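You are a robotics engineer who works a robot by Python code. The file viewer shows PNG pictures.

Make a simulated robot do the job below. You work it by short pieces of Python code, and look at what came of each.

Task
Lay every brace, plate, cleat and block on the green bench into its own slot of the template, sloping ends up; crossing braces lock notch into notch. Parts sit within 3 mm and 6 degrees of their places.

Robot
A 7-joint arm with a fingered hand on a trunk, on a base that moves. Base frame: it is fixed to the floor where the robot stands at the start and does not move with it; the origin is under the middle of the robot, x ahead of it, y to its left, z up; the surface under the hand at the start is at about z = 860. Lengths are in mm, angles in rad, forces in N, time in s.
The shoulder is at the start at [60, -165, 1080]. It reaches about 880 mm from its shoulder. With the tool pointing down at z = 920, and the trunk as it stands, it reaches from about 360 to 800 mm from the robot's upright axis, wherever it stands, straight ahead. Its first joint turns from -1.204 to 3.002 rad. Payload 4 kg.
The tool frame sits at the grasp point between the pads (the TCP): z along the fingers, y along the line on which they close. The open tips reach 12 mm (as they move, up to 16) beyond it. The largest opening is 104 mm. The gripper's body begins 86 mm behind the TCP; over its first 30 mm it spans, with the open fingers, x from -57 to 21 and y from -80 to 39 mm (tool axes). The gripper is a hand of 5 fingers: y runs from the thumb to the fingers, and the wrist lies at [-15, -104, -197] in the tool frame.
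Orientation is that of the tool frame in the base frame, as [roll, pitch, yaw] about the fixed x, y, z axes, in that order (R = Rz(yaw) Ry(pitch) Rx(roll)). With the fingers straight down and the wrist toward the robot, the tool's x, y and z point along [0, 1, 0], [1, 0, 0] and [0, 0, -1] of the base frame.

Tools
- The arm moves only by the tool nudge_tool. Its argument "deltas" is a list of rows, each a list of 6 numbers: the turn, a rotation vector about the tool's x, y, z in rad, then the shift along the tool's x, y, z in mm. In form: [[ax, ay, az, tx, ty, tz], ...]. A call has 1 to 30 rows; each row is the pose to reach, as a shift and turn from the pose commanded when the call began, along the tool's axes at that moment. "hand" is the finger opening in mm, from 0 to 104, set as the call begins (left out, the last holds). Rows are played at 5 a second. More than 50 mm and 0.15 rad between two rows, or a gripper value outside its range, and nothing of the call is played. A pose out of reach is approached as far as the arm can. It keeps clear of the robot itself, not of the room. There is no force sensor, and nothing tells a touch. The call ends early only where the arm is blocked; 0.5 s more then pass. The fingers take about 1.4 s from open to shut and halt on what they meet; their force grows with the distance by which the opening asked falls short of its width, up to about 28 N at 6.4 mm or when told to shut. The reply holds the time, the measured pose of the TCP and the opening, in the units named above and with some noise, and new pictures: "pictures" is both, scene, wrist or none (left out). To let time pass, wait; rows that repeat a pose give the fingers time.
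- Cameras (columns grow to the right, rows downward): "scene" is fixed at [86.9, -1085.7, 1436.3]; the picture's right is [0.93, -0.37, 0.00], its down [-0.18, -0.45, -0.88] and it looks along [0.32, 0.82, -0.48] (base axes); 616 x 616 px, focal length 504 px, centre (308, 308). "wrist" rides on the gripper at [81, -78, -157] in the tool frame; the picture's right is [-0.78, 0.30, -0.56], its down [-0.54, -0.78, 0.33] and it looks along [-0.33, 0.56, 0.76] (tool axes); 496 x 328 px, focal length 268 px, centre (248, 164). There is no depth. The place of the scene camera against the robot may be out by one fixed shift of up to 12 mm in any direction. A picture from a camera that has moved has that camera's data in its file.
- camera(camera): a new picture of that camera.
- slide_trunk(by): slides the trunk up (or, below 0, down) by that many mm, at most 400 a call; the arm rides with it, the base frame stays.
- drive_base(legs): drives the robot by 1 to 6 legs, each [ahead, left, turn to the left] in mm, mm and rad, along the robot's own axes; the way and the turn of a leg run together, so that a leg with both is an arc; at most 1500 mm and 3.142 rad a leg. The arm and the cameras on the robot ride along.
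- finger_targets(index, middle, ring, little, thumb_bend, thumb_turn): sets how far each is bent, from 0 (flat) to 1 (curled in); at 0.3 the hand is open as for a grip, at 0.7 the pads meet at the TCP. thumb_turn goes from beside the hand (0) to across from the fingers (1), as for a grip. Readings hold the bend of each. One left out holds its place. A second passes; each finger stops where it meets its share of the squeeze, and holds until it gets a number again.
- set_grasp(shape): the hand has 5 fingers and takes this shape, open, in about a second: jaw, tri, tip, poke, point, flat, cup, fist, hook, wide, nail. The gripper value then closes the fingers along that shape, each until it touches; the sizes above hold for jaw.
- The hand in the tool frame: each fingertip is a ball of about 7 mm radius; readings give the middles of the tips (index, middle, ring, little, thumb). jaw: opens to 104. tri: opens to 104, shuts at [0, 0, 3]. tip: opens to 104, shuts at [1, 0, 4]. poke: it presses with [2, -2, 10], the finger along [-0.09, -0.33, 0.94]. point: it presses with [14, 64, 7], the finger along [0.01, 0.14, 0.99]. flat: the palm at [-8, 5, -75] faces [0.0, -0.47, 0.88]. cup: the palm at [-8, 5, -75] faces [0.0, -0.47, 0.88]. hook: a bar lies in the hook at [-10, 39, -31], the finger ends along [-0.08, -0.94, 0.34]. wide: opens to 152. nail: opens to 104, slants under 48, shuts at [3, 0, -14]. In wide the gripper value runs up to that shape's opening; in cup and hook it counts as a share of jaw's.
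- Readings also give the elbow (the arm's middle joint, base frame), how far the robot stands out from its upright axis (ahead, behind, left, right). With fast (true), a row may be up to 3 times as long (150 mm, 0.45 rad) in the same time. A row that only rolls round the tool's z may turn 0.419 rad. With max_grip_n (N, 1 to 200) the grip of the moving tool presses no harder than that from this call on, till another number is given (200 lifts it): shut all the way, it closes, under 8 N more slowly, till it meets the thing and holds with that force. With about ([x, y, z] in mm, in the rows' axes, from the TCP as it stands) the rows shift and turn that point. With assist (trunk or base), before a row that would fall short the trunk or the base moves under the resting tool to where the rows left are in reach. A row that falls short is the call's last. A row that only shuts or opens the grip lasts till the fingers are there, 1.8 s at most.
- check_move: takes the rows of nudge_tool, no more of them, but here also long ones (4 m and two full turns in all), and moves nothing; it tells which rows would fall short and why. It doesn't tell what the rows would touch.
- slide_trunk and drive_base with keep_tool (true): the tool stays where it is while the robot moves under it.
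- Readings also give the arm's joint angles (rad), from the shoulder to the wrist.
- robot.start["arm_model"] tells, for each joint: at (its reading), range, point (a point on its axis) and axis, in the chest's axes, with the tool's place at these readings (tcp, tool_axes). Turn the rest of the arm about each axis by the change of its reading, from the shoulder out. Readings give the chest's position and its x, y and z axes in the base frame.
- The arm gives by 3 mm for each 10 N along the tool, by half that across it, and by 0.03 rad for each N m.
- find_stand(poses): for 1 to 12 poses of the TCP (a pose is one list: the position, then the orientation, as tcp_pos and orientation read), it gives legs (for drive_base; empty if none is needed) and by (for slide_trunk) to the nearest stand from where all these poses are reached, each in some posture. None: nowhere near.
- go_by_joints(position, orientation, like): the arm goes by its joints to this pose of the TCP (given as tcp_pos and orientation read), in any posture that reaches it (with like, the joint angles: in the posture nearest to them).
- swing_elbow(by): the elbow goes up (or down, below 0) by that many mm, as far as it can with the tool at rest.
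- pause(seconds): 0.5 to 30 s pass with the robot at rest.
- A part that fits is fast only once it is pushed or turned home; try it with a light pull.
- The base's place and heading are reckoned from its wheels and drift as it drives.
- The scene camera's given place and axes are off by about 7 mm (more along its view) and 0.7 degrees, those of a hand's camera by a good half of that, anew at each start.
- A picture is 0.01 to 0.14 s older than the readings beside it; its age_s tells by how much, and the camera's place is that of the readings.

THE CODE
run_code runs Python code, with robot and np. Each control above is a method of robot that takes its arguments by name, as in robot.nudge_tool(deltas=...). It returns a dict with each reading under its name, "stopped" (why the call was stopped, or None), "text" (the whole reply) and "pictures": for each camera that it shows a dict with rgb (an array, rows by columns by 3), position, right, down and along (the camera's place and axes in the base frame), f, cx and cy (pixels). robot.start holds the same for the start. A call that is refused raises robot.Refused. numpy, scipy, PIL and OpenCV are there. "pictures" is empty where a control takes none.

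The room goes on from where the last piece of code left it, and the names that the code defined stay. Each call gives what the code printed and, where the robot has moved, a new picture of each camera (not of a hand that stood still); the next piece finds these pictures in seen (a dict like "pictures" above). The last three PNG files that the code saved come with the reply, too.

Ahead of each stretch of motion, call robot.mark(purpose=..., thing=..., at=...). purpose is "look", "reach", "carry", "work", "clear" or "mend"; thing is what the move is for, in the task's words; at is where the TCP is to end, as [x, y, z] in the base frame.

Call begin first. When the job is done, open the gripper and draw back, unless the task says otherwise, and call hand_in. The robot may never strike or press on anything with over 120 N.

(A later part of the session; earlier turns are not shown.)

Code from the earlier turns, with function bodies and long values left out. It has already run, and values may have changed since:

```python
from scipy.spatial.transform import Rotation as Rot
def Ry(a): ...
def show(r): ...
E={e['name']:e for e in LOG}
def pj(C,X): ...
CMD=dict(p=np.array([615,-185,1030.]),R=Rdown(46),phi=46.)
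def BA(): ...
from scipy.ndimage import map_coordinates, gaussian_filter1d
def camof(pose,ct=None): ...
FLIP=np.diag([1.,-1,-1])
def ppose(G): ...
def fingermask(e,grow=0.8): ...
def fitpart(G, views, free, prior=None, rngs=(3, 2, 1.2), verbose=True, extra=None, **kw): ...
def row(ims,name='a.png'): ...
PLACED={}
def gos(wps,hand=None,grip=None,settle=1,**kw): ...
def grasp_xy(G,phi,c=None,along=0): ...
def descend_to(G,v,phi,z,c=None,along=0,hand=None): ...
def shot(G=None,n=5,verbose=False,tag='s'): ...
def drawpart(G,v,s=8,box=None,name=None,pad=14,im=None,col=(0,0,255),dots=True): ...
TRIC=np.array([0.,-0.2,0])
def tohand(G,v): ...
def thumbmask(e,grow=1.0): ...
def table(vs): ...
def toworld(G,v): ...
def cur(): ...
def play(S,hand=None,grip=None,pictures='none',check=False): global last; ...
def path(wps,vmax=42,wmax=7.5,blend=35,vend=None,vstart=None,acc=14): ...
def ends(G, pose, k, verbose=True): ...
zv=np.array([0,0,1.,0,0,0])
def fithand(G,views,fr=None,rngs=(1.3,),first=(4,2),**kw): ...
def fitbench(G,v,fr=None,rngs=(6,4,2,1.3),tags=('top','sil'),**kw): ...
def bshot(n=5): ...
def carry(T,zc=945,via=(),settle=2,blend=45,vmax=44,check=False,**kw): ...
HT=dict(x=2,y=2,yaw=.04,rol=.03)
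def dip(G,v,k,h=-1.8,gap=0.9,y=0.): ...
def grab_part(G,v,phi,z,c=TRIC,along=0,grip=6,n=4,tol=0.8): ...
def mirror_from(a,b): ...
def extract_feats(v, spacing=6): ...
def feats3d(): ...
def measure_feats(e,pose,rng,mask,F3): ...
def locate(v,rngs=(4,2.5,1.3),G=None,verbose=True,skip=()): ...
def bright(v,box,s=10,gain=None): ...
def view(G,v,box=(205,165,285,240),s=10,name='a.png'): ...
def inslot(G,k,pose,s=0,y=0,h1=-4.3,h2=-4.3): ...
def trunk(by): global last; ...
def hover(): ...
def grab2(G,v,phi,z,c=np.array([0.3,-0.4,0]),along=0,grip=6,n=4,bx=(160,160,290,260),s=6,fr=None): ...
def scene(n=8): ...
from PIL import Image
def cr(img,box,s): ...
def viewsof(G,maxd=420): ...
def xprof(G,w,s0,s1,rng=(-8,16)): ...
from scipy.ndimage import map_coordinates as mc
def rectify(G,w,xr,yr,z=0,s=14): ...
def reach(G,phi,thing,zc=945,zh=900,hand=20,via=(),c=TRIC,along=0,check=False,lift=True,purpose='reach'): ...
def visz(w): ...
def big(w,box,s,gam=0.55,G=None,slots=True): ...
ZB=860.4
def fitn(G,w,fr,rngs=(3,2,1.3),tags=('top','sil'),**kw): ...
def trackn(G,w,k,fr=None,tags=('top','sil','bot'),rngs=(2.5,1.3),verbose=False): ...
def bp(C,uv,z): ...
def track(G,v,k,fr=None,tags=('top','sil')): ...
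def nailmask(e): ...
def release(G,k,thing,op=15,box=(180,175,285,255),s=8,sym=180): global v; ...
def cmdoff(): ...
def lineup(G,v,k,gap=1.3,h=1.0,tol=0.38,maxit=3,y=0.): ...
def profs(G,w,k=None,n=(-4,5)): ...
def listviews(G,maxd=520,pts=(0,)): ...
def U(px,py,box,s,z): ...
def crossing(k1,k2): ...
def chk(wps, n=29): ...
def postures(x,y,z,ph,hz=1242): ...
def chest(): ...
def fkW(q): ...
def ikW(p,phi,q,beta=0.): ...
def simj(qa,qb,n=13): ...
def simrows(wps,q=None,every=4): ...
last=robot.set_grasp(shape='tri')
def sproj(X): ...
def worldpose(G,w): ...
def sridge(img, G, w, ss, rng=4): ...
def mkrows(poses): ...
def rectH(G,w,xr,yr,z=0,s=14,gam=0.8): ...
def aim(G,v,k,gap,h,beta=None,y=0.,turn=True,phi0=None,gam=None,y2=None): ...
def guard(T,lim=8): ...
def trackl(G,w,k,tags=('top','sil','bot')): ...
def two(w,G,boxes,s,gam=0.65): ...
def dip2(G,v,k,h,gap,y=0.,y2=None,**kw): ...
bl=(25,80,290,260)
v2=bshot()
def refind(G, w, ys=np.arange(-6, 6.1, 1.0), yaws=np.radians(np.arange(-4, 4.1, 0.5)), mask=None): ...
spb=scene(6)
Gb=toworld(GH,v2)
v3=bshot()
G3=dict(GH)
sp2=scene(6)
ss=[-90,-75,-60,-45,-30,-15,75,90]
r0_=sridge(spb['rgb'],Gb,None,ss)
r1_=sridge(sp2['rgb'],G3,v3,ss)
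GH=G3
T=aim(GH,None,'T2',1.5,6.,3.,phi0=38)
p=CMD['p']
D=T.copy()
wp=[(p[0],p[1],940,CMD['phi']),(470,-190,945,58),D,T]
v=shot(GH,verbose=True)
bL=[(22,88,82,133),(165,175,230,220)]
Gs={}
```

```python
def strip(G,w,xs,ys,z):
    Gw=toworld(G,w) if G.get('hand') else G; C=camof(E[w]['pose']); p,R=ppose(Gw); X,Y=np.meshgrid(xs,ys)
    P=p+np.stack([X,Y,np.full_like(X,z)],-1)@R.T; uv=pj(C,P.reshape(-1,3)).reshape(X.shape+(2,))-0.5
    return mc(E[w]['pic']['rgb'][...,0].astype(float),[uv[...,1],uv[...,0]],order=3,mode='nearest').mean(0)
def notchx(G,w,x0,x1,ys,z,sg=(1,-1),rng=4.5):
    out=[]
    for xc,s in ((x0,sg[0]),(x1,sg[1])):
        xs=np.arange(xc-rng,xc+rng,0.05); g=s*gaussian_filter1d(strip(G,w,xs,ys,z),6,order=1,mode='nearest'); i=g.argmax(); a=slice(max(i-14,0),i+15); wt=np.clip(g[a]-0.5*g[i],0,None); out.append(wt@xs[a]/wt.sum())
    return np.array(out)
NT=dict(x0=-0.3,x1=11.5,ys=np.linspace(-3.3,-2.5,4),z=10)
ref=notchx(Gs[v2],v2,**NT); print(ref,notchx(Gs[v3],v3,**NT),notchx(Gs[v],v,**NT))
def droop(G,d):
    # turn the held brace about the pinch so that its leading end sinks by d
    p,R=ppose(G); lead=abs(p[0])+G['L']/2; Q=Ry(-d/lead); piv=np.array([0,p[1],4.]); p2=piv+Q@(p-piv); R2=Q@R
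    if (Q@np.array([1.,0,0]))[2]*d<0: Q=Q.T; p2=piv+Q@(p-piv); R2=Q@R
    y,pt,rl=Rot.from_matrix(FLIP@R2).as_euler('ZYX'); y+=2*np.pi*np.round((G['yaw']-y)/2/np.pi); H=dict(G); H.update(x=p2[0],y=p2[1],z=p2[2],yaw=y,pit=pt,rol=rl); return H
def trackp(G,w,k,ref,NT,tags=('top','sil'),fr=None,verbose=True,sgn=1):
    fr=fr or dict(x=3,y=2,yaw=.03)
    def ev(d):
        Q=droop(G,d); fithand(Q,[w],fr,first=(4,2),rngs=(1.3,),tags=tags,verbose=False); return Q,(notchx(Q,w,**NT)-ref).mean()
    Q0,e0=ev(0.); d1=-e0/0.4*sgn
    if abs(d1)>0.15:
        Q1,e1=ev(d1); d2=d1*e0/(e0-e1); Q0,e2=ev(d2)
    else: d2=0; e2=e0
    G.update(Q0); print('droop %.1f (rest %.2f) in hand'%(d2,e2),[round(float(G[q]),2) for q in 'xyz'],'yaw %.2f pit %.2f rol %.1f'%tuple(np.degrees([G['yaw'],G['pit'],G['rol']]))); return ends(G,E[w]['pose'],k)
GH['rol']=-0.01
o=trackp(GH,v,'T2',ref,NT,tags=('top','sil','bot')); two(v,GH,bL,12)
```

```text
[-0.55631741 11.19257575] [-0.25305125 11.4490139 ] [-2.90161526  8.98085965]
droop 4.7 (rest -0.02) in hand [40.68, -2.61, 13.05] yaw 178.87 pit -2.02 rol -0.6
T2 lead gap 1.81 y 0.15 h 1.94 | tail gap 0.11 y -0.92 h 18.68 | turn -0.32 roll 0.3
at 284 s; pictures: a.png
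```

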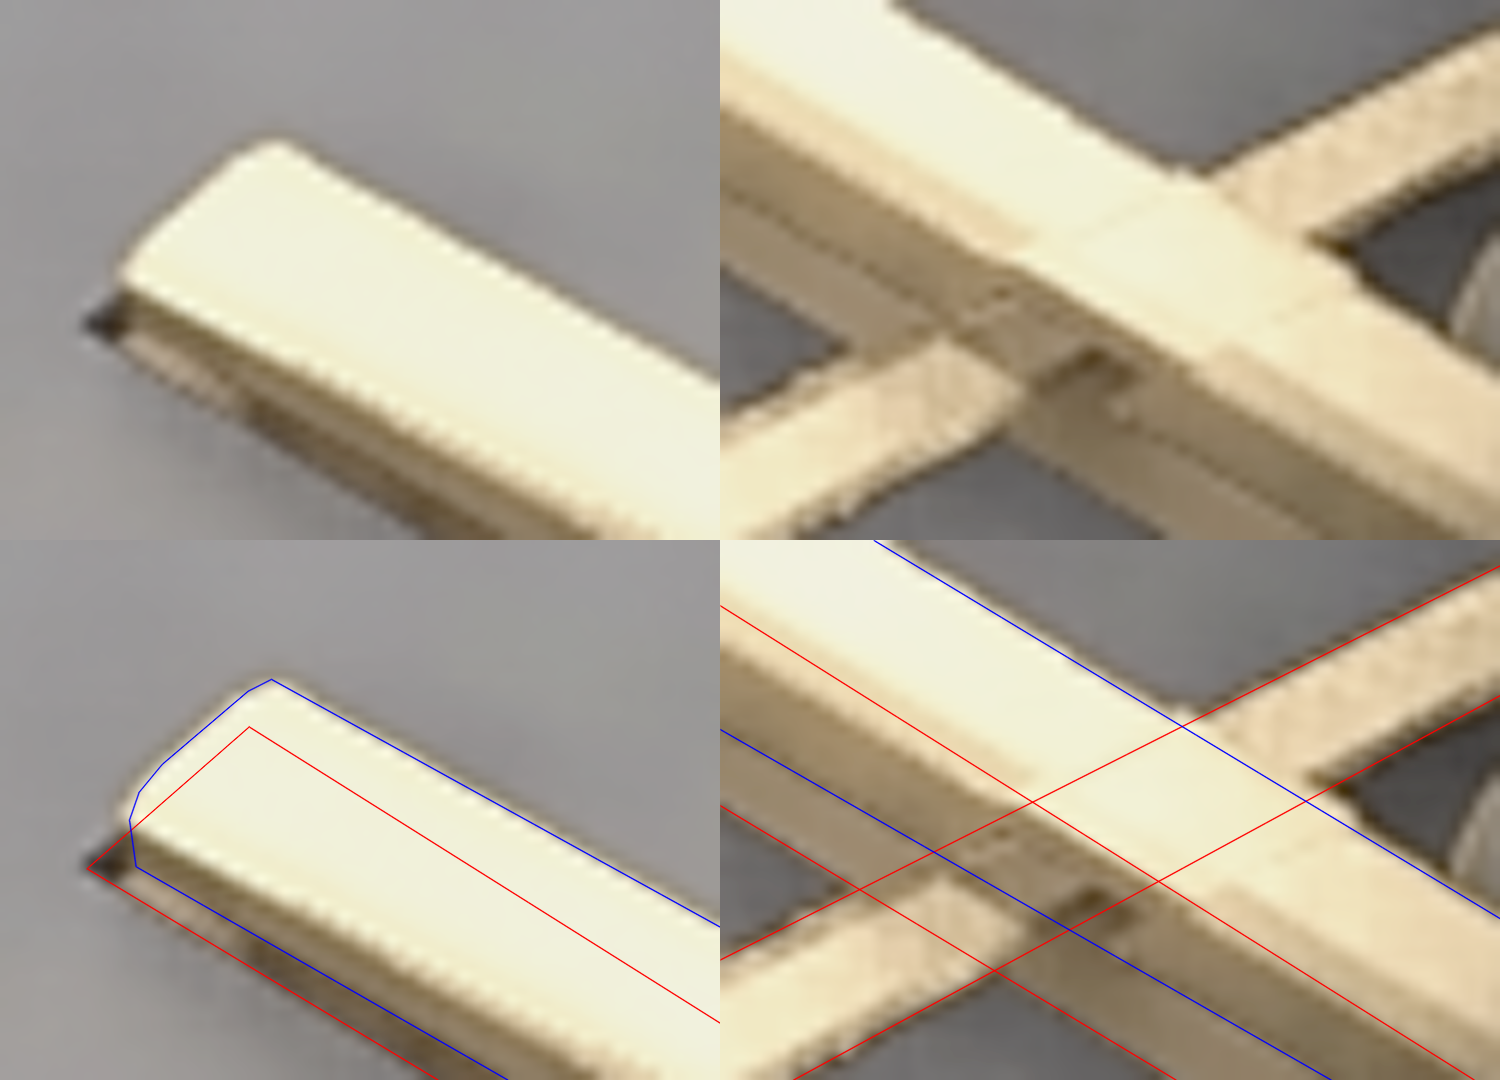

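```python
v=dip2(GH,v,'T2',-1.8,1.1,y=0.05,y2=0.0,beta=1.4); o=trackp(GH,v,'T2',ref,NT); two(v,GH,bL,12)
```

```text
s108 t 283.9 off[-1.03  0.33  0.42  4.22 -2.86 -0.63] [1.251, 0.272, -1.529, 1.482, 0.726, -1.098, 0.916]
 s109 t 285.0 off[-1.01 -0.50 -0.63 -0.00  2.82 -4.74] dcmd[ 0.42  0.48 -7.58  5.08] dact[ 0.44 -0.35 -8.62  1.01] [1.232, 0.279, -1.522, 1.466, 0.738, -1.065, 0.906]
droop 0.0 (rest -0.01) in hand [40.69, -2.6, 13.05] yaw 178.82 pit -2.02 rol -0.6
T2 lead gap 1.75 y 0.07 h -2.80 | tail gap -0.23 y -0.86 h 8.49 | turn -0.27 roll 0.7
at 285 s; pictures: scene, wrist, a.png
```

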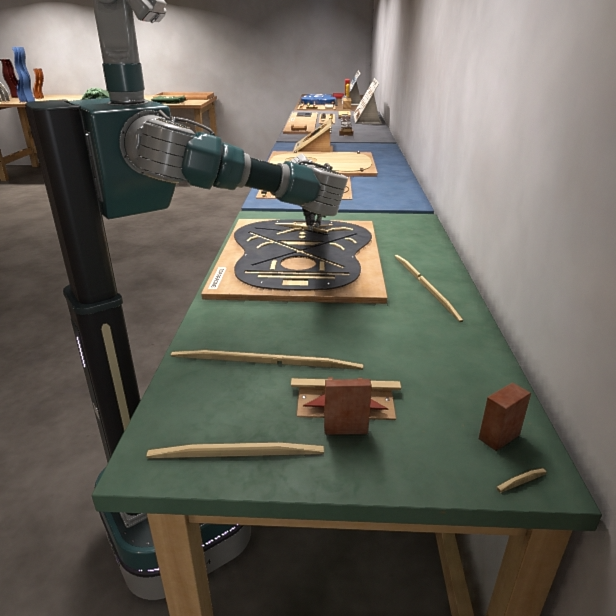

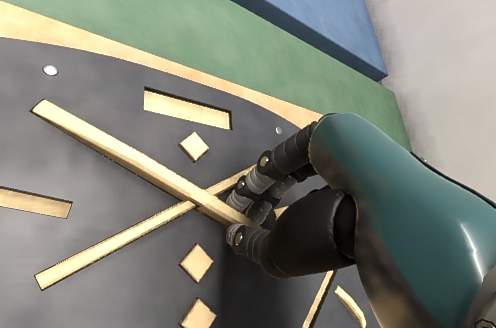

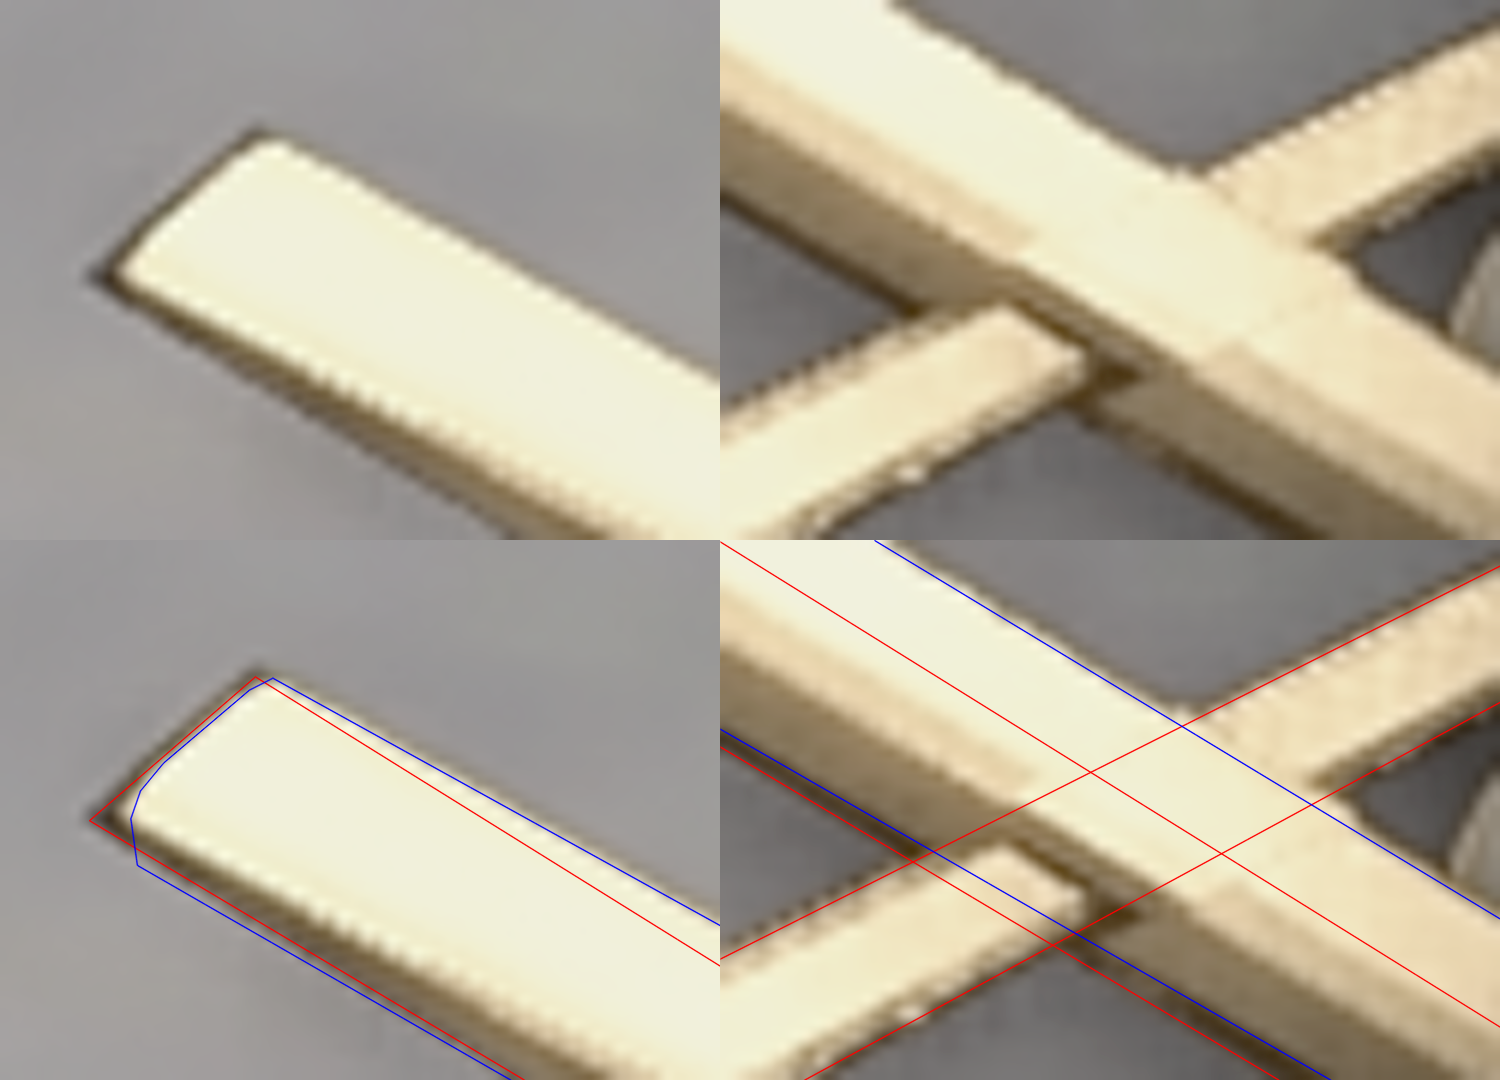

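```python
T=guard(aim(GH,v,'T2',0.9,-2.7,y=0.0,y2=-0.35)); print(np.round(T-cur(),2)); play([T,T,T]); v0=v; v=shot(GH); table([v0,v]); o=trackp(GH,v,'T2',ref,NT); two(v,GH,bL,12)
```

```text
[-0.26  0.89  0.1   0.17  0.    0.  ]
 s109 t 285.0 off[-1.01 -0.50 -0.63 -0.00  2.82 -4.74] [1.232, 0.279, -1.522, 1.466, 0.738, -1.065, 0.906]
 s110 t 285.7 off[-0.80 -0.32 -0.36  3.26  2.51  0.75] dcmd[-0.26  0.89  0.10  3.00] dact[-0.05  1.06  0.36  8.49] [1.234, 0.278, -1.52, 1.463, 0.745, -1.059, 0.895]
droop 0.5 (rest -0.00) in hand [40.72, -2.47, 13.21] yaw 178.63 pit -2.24 rol -0.6
T2 lead gap 0.86 y 0.03 h -2.65 | tail gap 0.68 y 0.06 h 8.92 | turn 0.01 roll 0.5
at 286 s; pictures: scene, wrist, a.png
```

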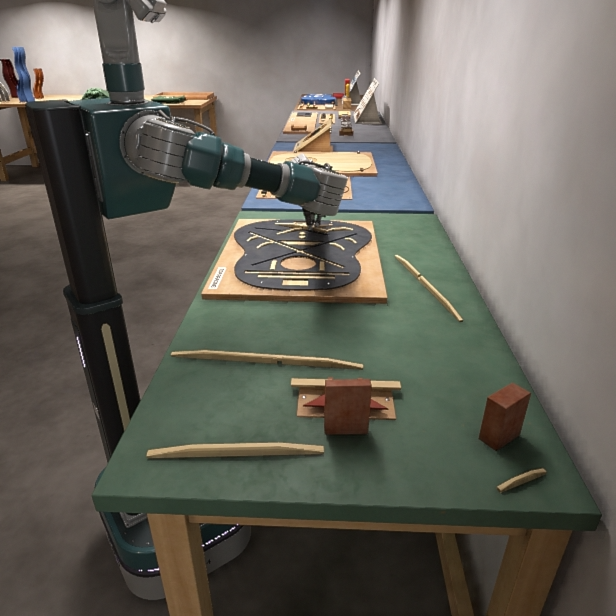

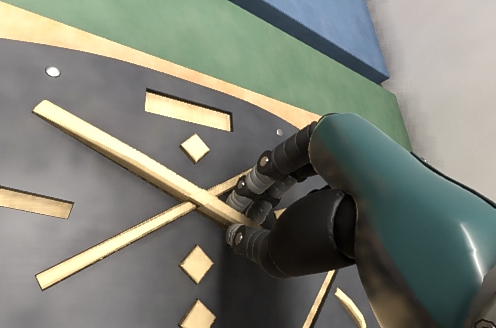

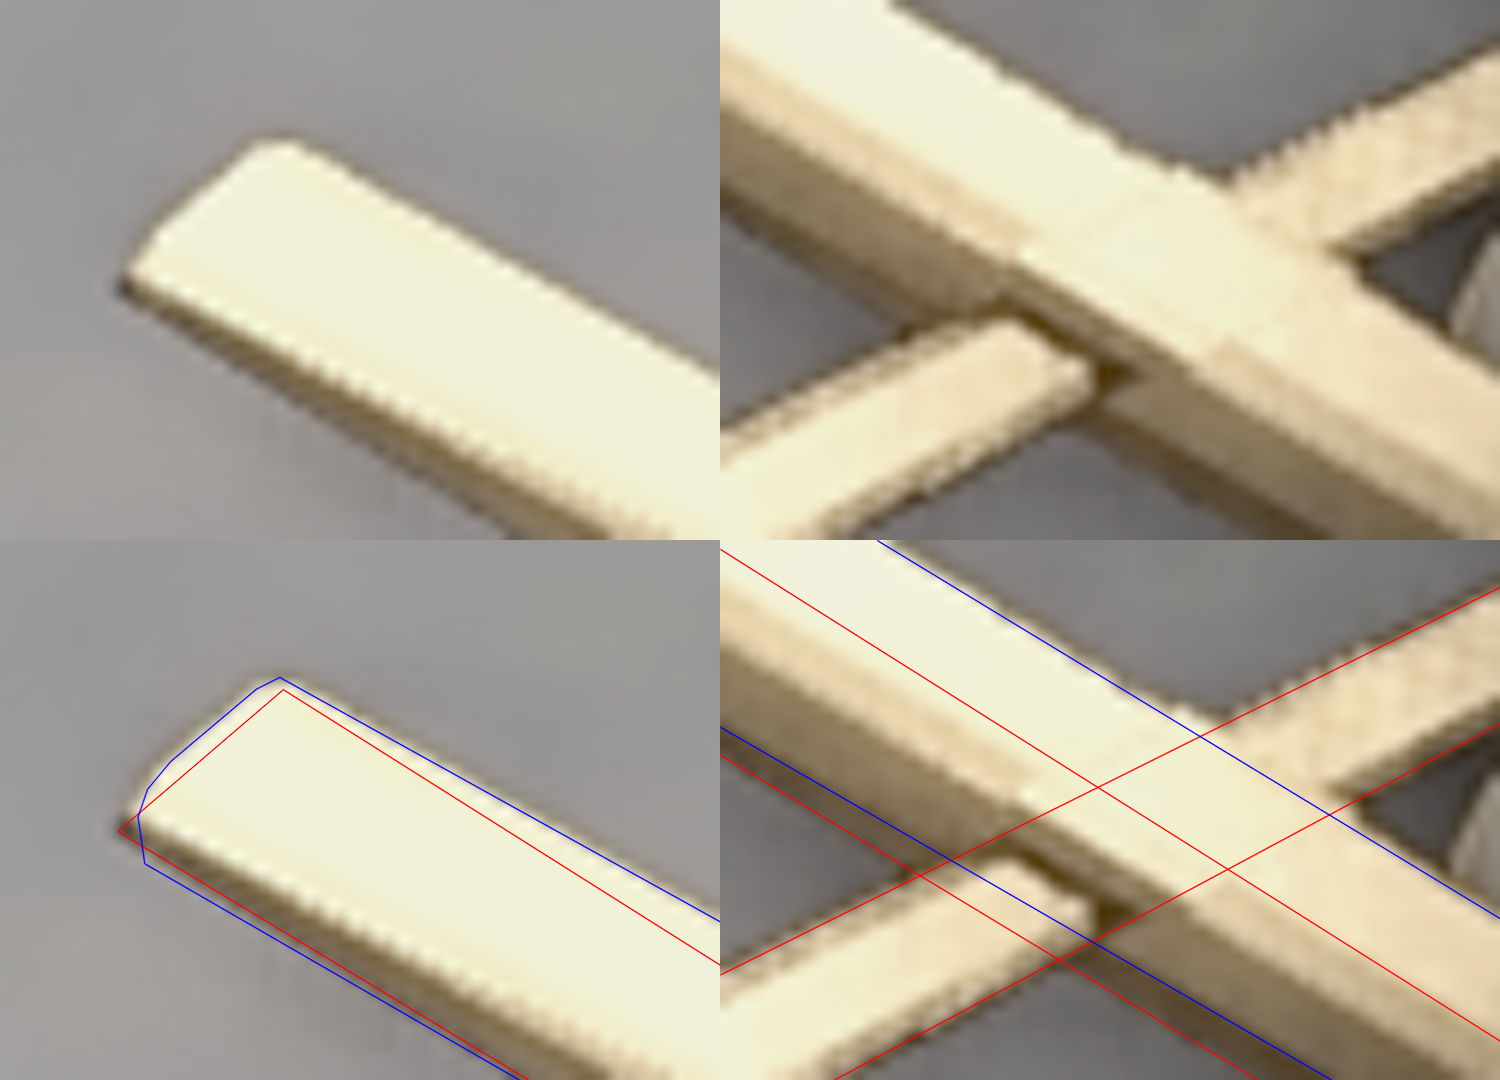

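```python
robot.mark(purpose='work',thing='small crossing brace',at=list(map(float,CMD['p']-[0,0,4.3])))
T=guard(aim(GH,v,'T2',0.75,-3.0,y=0.0,y2=-0.1,beta=-0.25)); T0=cur(); print(np.round(T-T0,2))
play([T0+(T-T0)*f for f in (0.2,0.45,0.75,1,1)]); v0=v; v=shot(GH); table([v0,v]); o=trackp(GH,v,'T2',ref,NT); two(v,GH,bL,12); print(last['fingertips'])
```

```text
[ 0.17 -0.39 -4.32 -0.04 -1.65  0.  ]
 s110 t 285.7 off[-0.80 -0.32 -0.36  3.26  2.51  0.75] [1.234, 0.278, -1.52, 1.463, 0.745, -1.059, 0.895]
 s111 t 286.9 off[-1.51 -0.73 -0.45 -0.38  1.42  0.82] dcmd[ 0.17 -0.39 -4.32 -0.69] dact[-0.54 -0.80 -4.41 -0.63] [1.22, 0.288, -1.513, 1.461, 0.754, -1.037, 0.89]
droop -1.1 (rest -0.00) in hand [40.77, -1.91, 12.89] yaw 178.04 pit -1.79 rol -0.6
T2 lead gap 0.62 y 0.73 h -2.49 | tail gap 0.66 y -1.37 h 2.64 | turn -0.62 roll 0.7
[[9.3, 7.2, 4.1], [-9.2, 7.0, 4.4], [-25.4, -4.4, -65.1], [-37.1, -6.0, -70.8], [-0.7, -13.2, 4.0]]
at 287 s; pictures: scene, wrist, a.png
```

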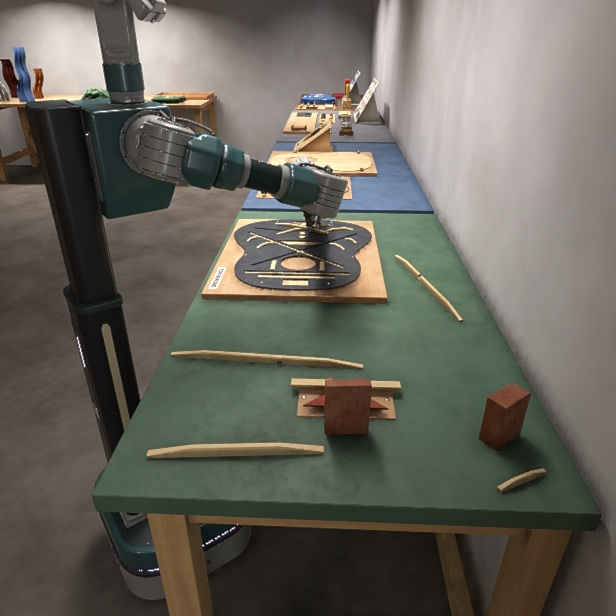

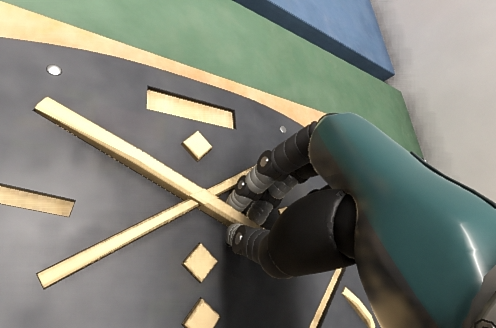

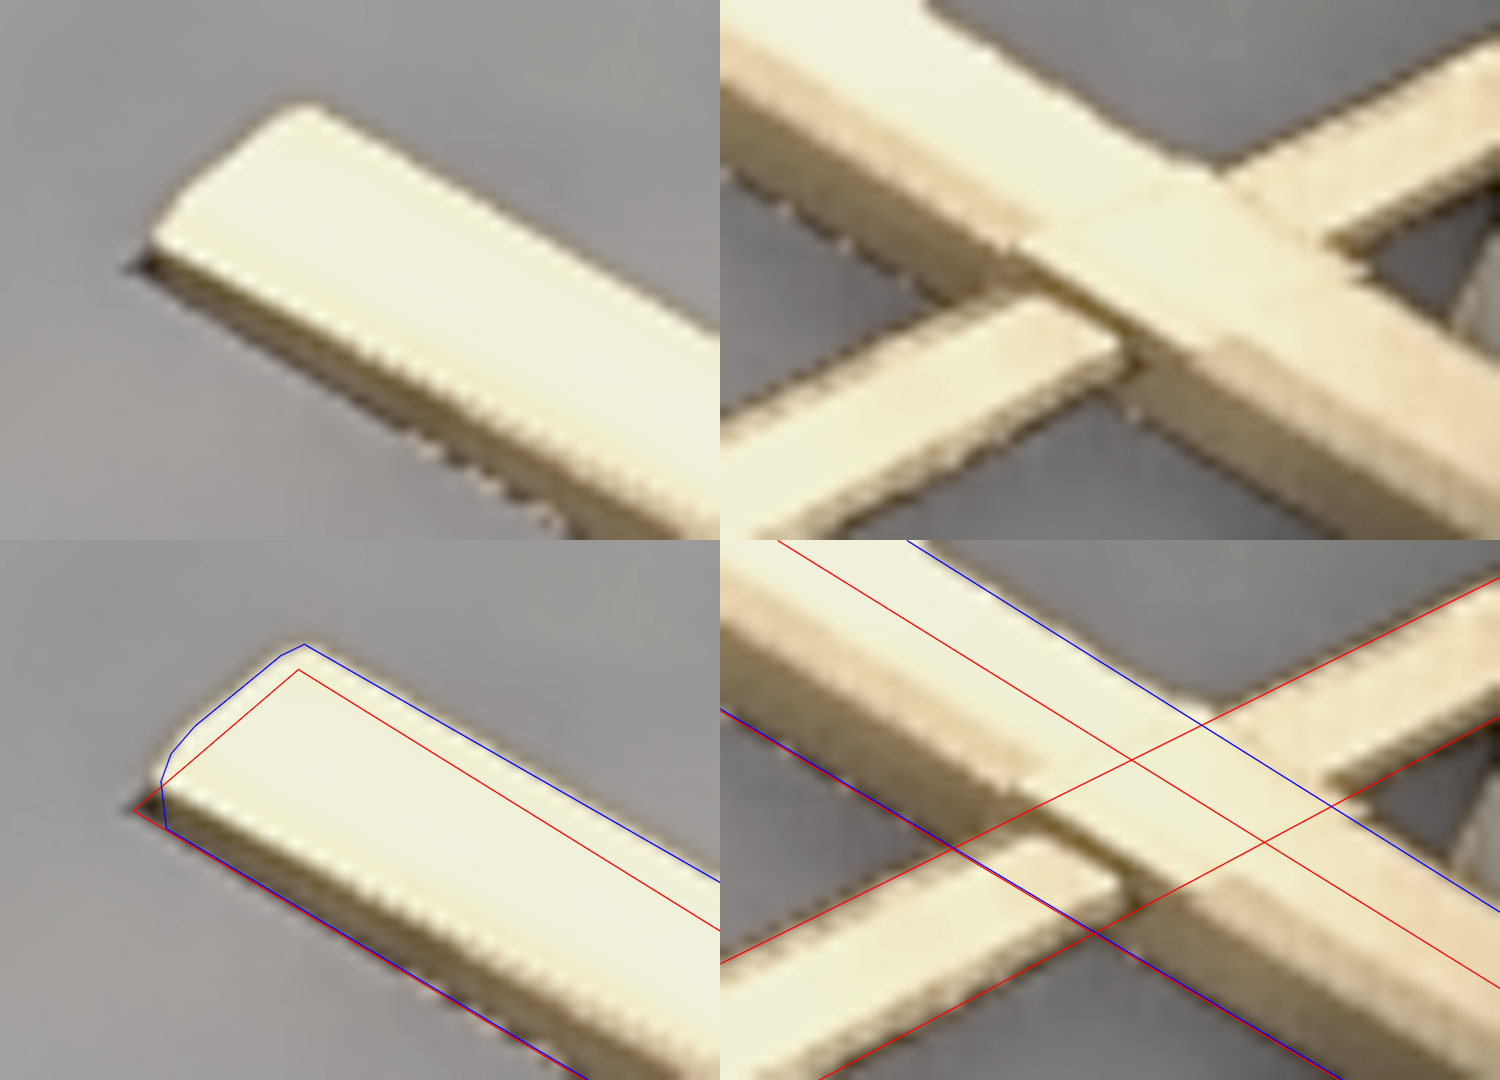

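```python
H=release(GH,'T2','small crossing brace',op=17,box=(22,88,295,265),s=3,sym=360); two(v,H,bL,12)
```

```text
t 288.4 open 17.8 tips [[9.2, 14.8, 3.1], [-7.6, 15.0, 3.9], [0.3, -16.7, 2.9]]
n 54 med 0.05 out 5 | x 627.16(0.15) y 348.79(0.24) z 882.33(0.45) yaw -232.09(0.15)deg pit -0.05(0.32)deg rol 0.01(0.84)deg
T2 off along -0.13 across -0.08 height -3.61 turn -0.06 deg; pitch 0.05 roll 0.01 world [ 0.14 -0.05 -3.61]
T2 lead gap 0.73 y 0.18 h -3.52 | tail gap 0.47 y -0.02 h -3.70 | turn -0.06 roll 0.0
at 289 s; pictures: scene, wrist, a.png
```

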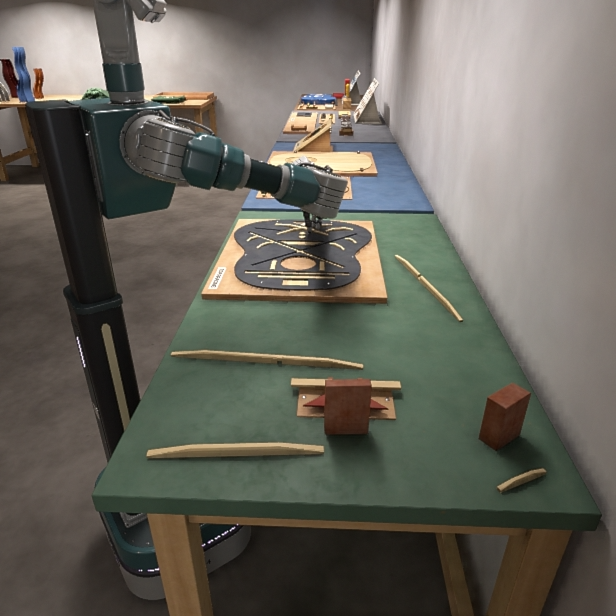

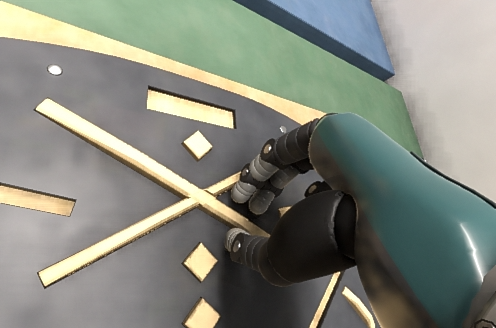

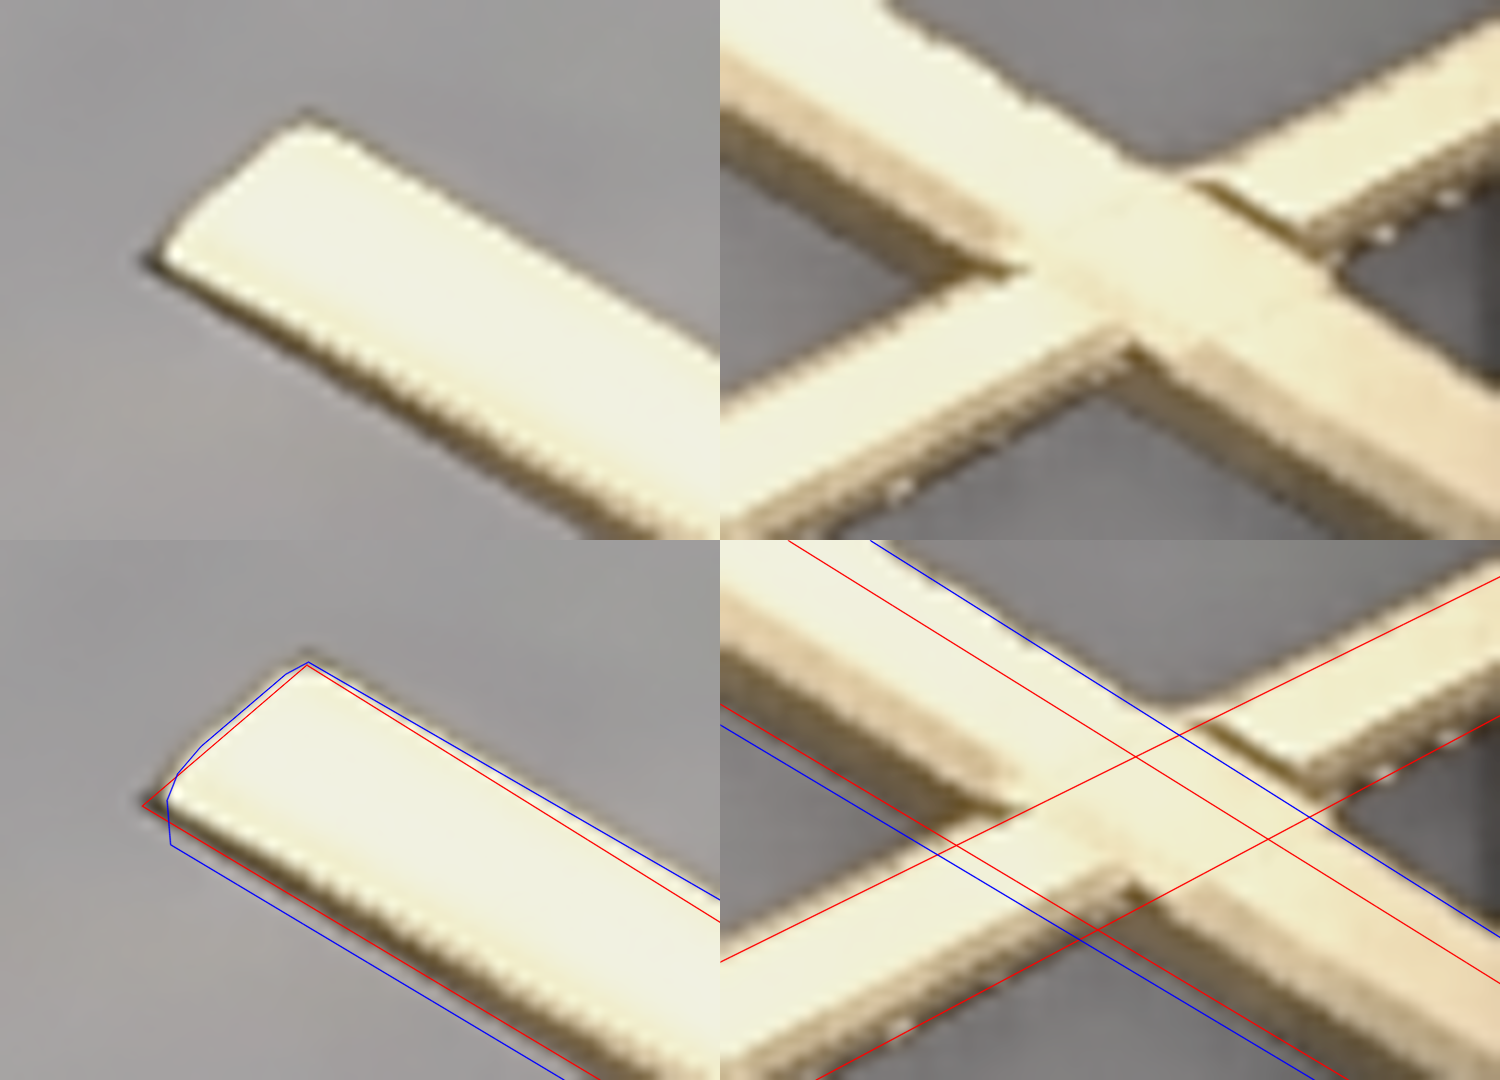

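```python
PLACED['T2']=H
B1=dict(x=377.,y=-521.5,z=ZB,yaw=np.radians(-19.3),L=72.,W=18.,H=104.)
vs=listviews(dict(B1,z=ZB+90),maxd=450,pts=(-36,36))
ims=[drawpart(B1,w,2,(0,0,496,328),None,dots=False) for w in ('h83','g84')]
im2=[drawpart(B1,w,2,(0,0,496,328),None,dots=False) for w in ('h94' if 'h94' in E else 'h95','g96' if 'g96' in E else 'g95')]
Image.fromarray(np.vstack([np.hstack(ims),np.hstack(im2)])).resize((1600,1058)).save('a.png')
```

```text
C3a [1, 1] dist 110 side 22 along 38
C3d [1, 1] dist 122 side 25 along 35
h83 [0, 1] dist 100 side 36 along 10
g84 [0, 1] dist 76 side 50 along 15
g85 [0, 1] dist 75 side 49 along 14
g86 [0, 1] dist 83 side 42 along 12
h94 [1, 1] dist 380 side -65 along -73
g95 [1, 1] dist 375 side -72 along -77
g96 [1, 1] dist 375 side -72 along -77
g97 [1, 1] dist 378 side -69 along -75
at 289 s; pictures: a.png
```

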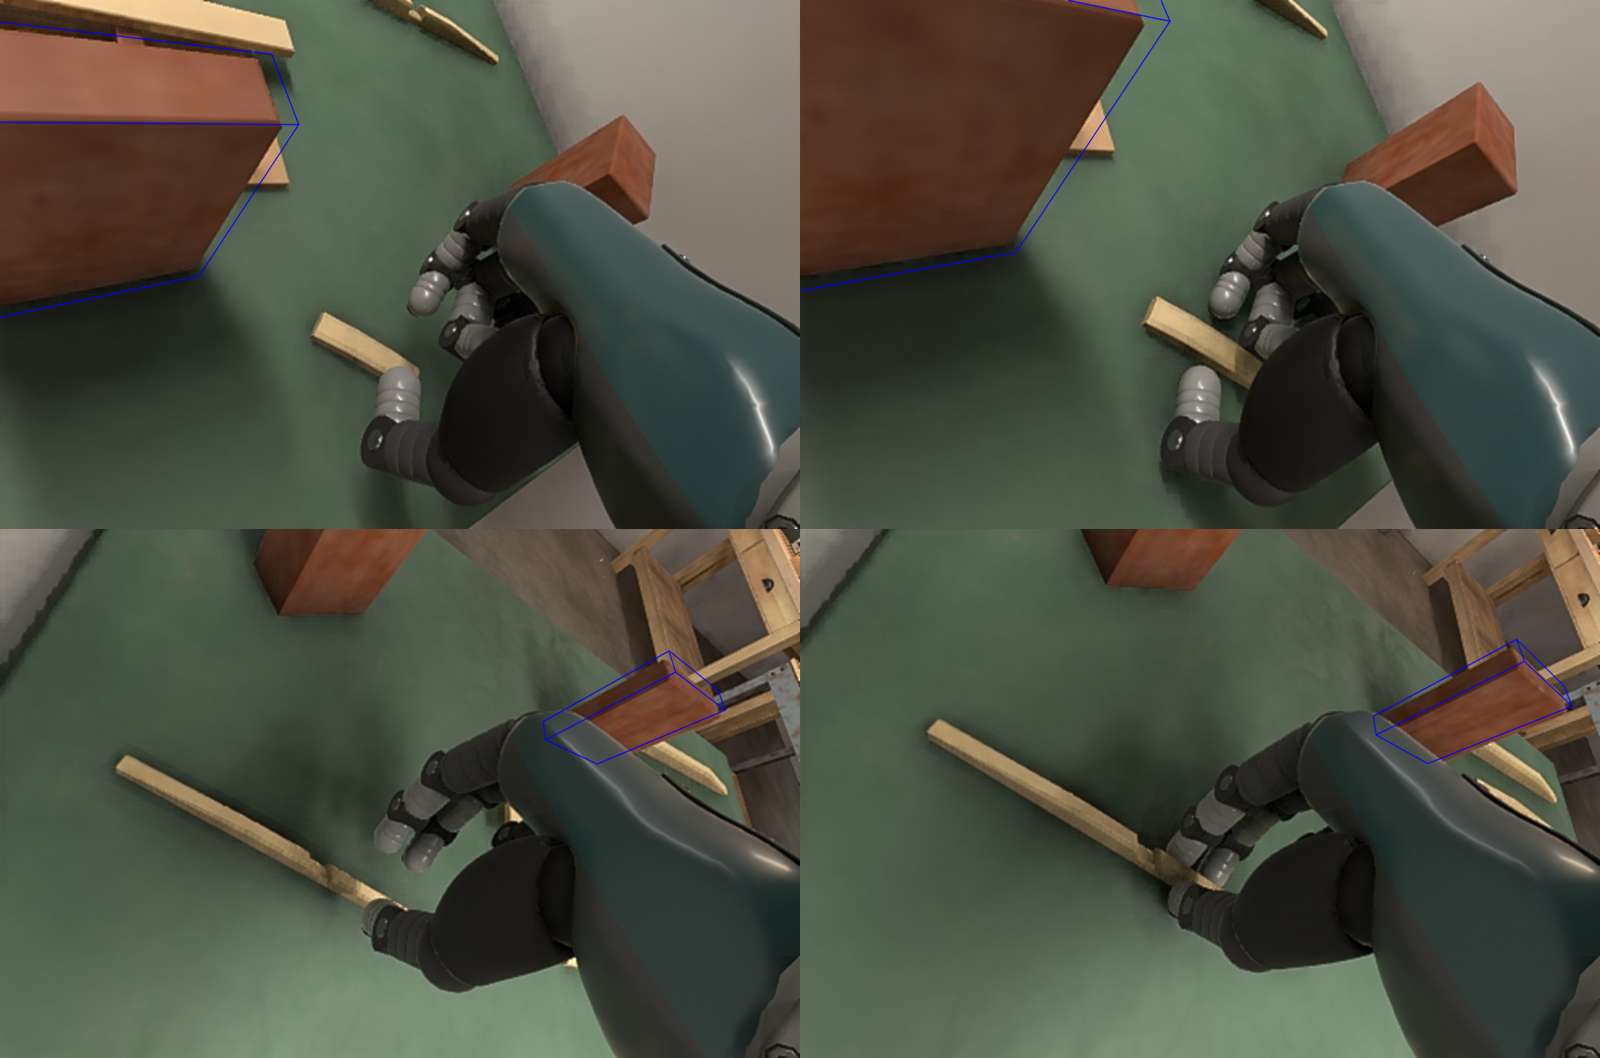

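```python
B1.update(x=375.,y=-521.,H=100.,yaw=np.radians(-20.5))
vs=['h83','g84','g86','C3a','C3d','h94','g95']
fitpart(B1,vs,dict(x=6,y=6,yaw=.06,H=6),rngs=(14,9,6,3,2),chunk=10,thr=6)
ims=[drawpart(B1,w,2,(0,0,496,328),None) for w in ('h83','g84','C3a','h94')]
Image.fromarray(np.vstack([np.hstack(ims[:2]),np.hstack(ims[2:])])).resize((1600,1058)).save('a.png')
```

```text
n 287 med 0.23 out 71 | x 377.77(0.06) y -517.70(0.04) yaw -19.84(0.07)deg H 100.90(0.10)
at 289 s; pictures: a.png
```

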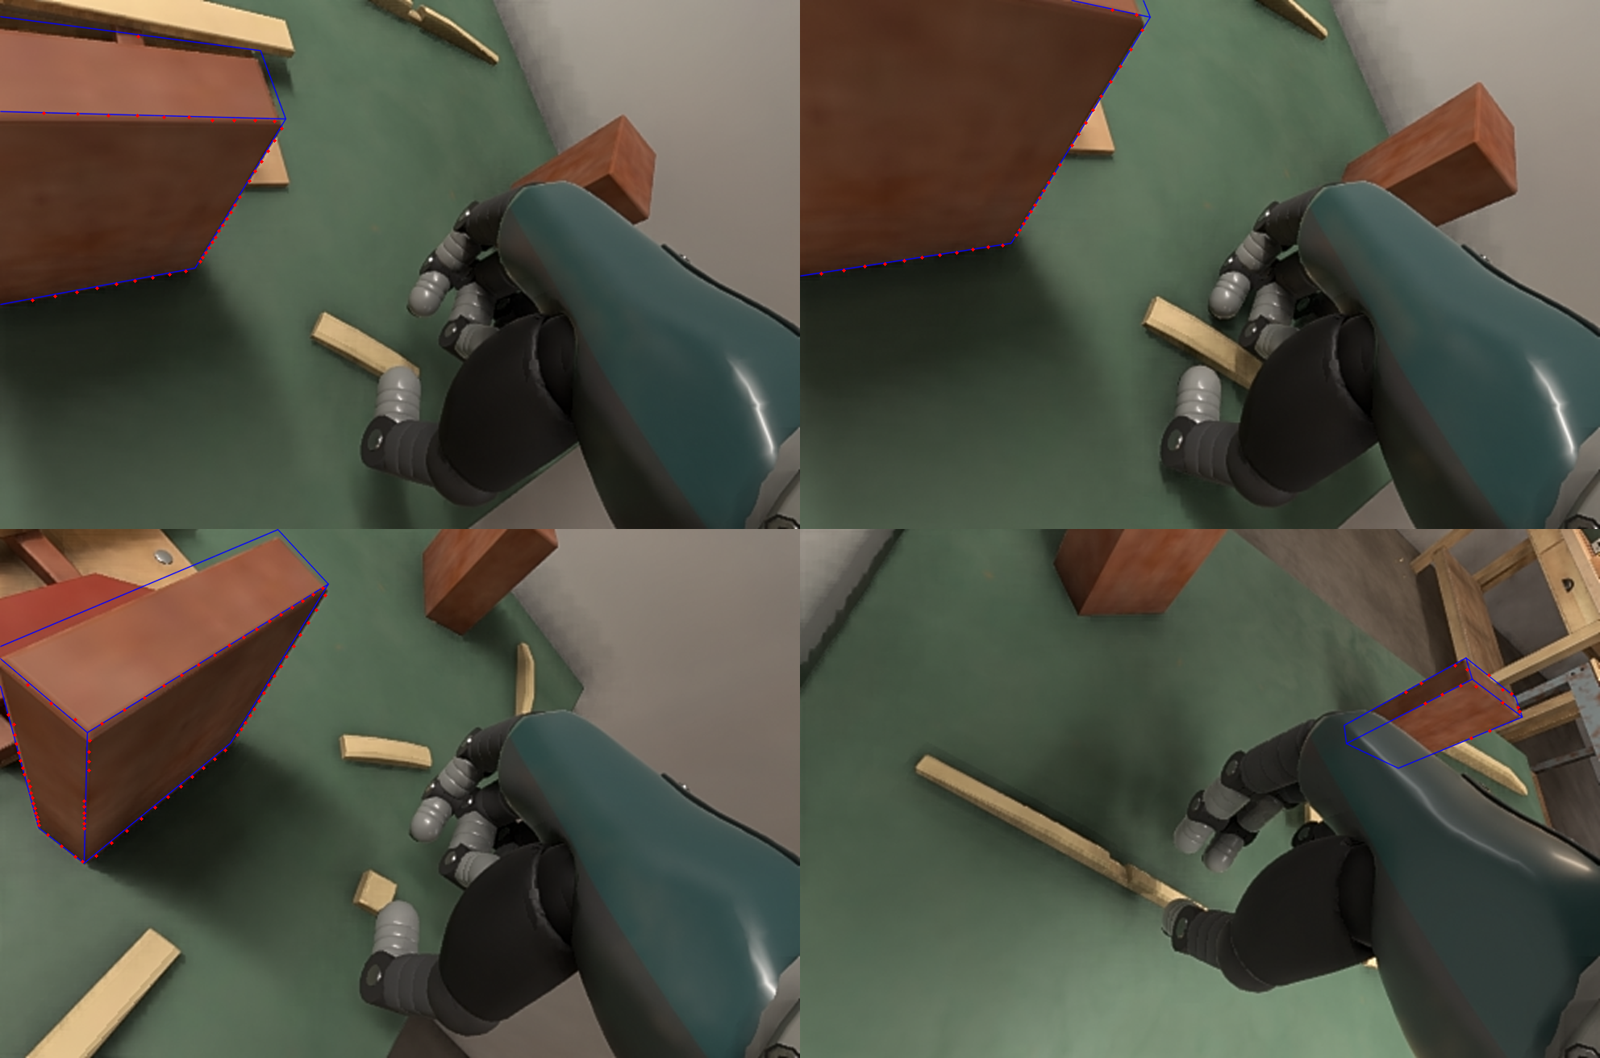

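```python
B1.pop('_ms',None); B1['H']=99.8
phi=np.degrees(B1['yaw'])+90+1; gx,gy=grasp_xy(B1,phi,TRIC); p=CMD['p']
wp=[(p[0],p[1],940,CMD['phi']),(480,-220,990,60),(gx,gy,995,phi),(gx,gy,978,phi)]
assert chk(wp+[(gx,gy,938,phi)])
robot.mark(purpose='reach',thing='tail block',at=[float(gx),float(gy),938.])
gos(wp,hand=17,blend=45,vmax=46,acc=16,vstart=8) if False else None
S=path(wp,blend=45,vmax=46,acc=16,vstart=8); print(len(S))
# keep the fingers narrow until they are clear of the crossed braces
r=play(np.vstack([S,S[-1:]]),hand=44); show(r); v=hover()
G=dict(B1); fitpart(G,[v],dict(x=4,y=4,yaw=.04),rngs=(8,5,3,2),chunk=6,thr=5,mask=thumbmask(E[v])&fingermask(E[v]))
bb=(130,130,330,328); row([bright(v,bb,4),drawpart(G,v,4,bb,None,im=bright(v,bb,4))],'a.png')
```

```text
every row is in reach 
23
t 294.3 tcp [ 376.5 -519.9  978.3] phi 71.17 z-ax [ 0.001  0.001 -1.   ] open 42.8 stopped None
  q [1.482, 2.077, -1.766, 1.175, 2.321, -1.581, -1.993] elbow [124.5, -405.2, 1249.4] chest [95.4, 66.7, 1241.4]
offset [-1.2 -1.7 -0.2]
n 61 med 0.10 out 6 | x 378.16(0.16) y -518.04(0.18) yaw -19.98(0.51)deg
at 294 s; pictures: scene, wrist, a.png
```

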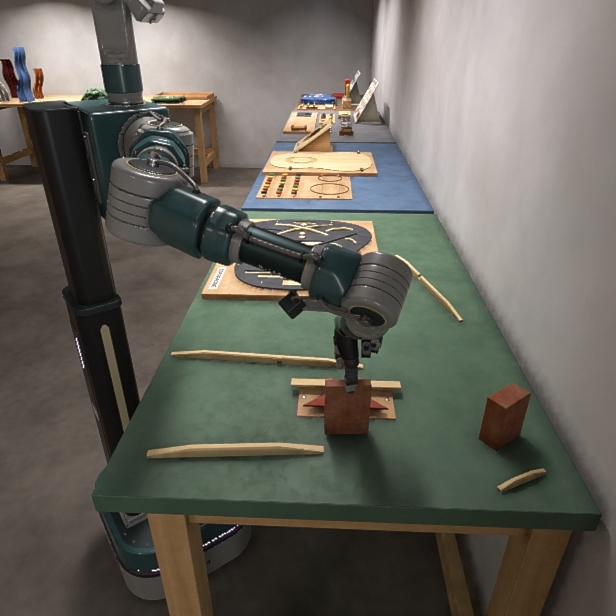

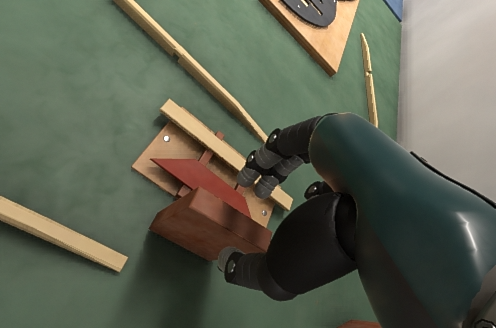

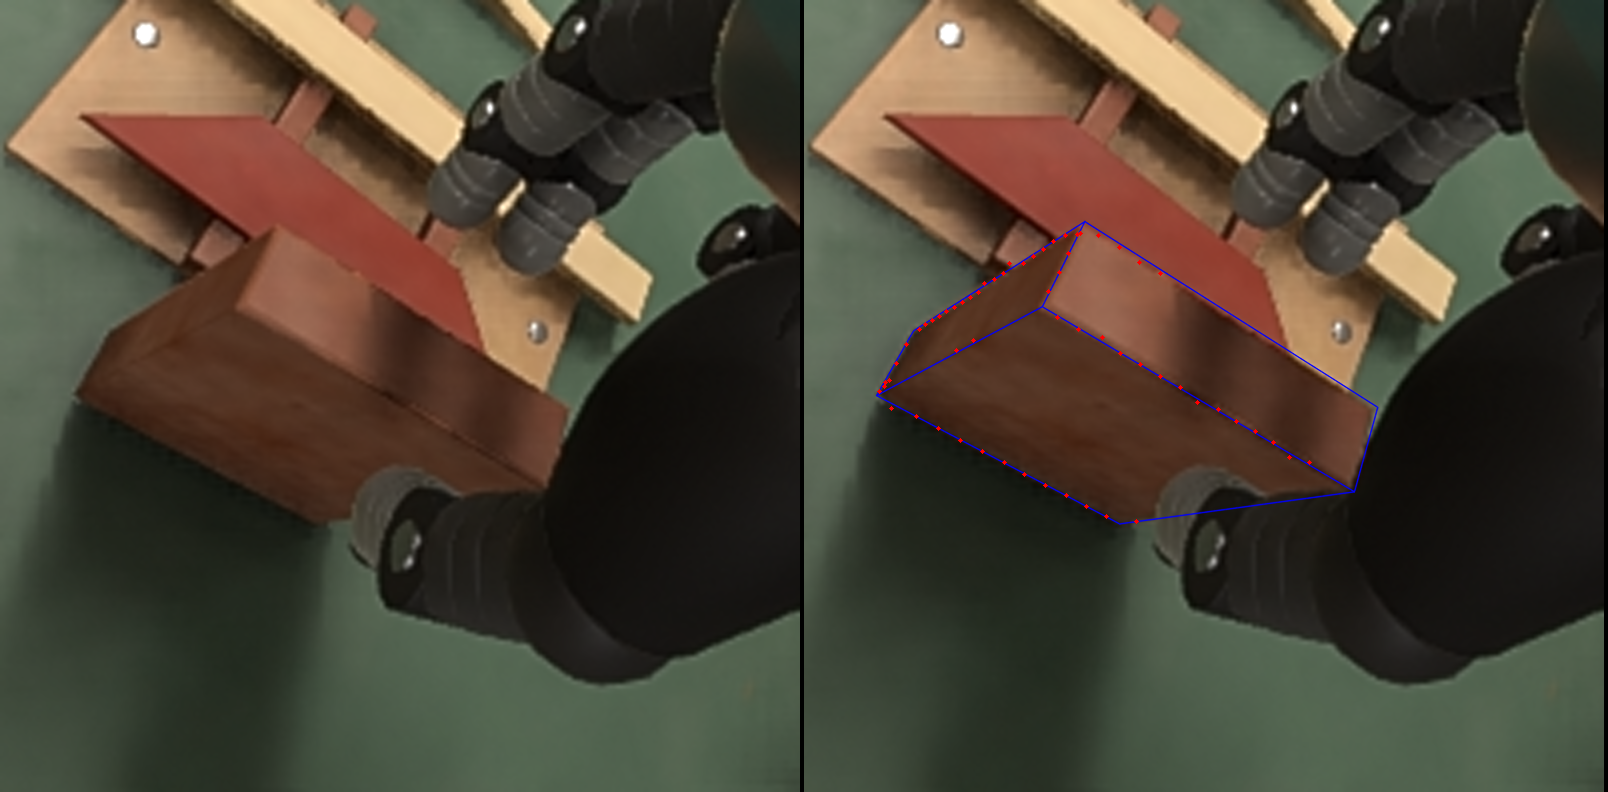

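```python
B1=G; B1.pop('_ms',None); vB1=v
phi=np.degrees(B1['yaw'])+90+1.2
descend_to(B1,v,phi,938.,c=np.array([0.,-0.8,0]),hand=32); v1=bshot(); print(E[v1]['pose'][0],CMD['p'],last['fingertips'])
G1=dict(B1); mk=thumbmask(E[v1])&fingermask(E[v1]); fitpart(G1,[v1],dict(x=3,y=3,yaw=.03,H=2),rngs=(5,3,2),chunk=6,thr=5,mask=mk); Gt=tohand(G1,v1); print({k:np.round(Gt[k],3) for k in('x','y','z','yaw')})
bb=(140,150,330,300); row([bright(v1,bb,4),drawpart(G1,v1,4,bb,None,im=bright(v1,bb,4))],'a.png')
```

```text
t 295.6 tcp [ 377.3 -514.8  937.5] phi 71.17 z-ax [ 0.004  0.001 -1.   ] open 32.9 stopped None
  q [1.539, 2.051, -1.913, 1.157, 2.342, -1.503, -2.047] elbow [133.9, -409.6, 1239.0] chest [95.4, 66.7, 1241.4]
[ 378.26314064 -514.62009802  937.9023087 ] [ 379.58632478 -515.57153971  938.        ] [[9.1, 23.5, 3.8], [-8.2, 22.9, 4.6], [-25.5, -6.6, -54.6], [-36.2, -7.5, -62.0], [0.4, -23.9, 2.5]]
n 54 med 0.10 out 2 | x 378.23(0.21) y -516.93(0.20) yaw -20.21(0.60)deg H 99.26(0.60)
{'x': np.float64(-0.527), 'y': np.float64(-2.453), 'z': np.float64(77.496), 'yaw': np.float64(3.116)}
at 296 s; pictures: scene, wrist, a.png
```

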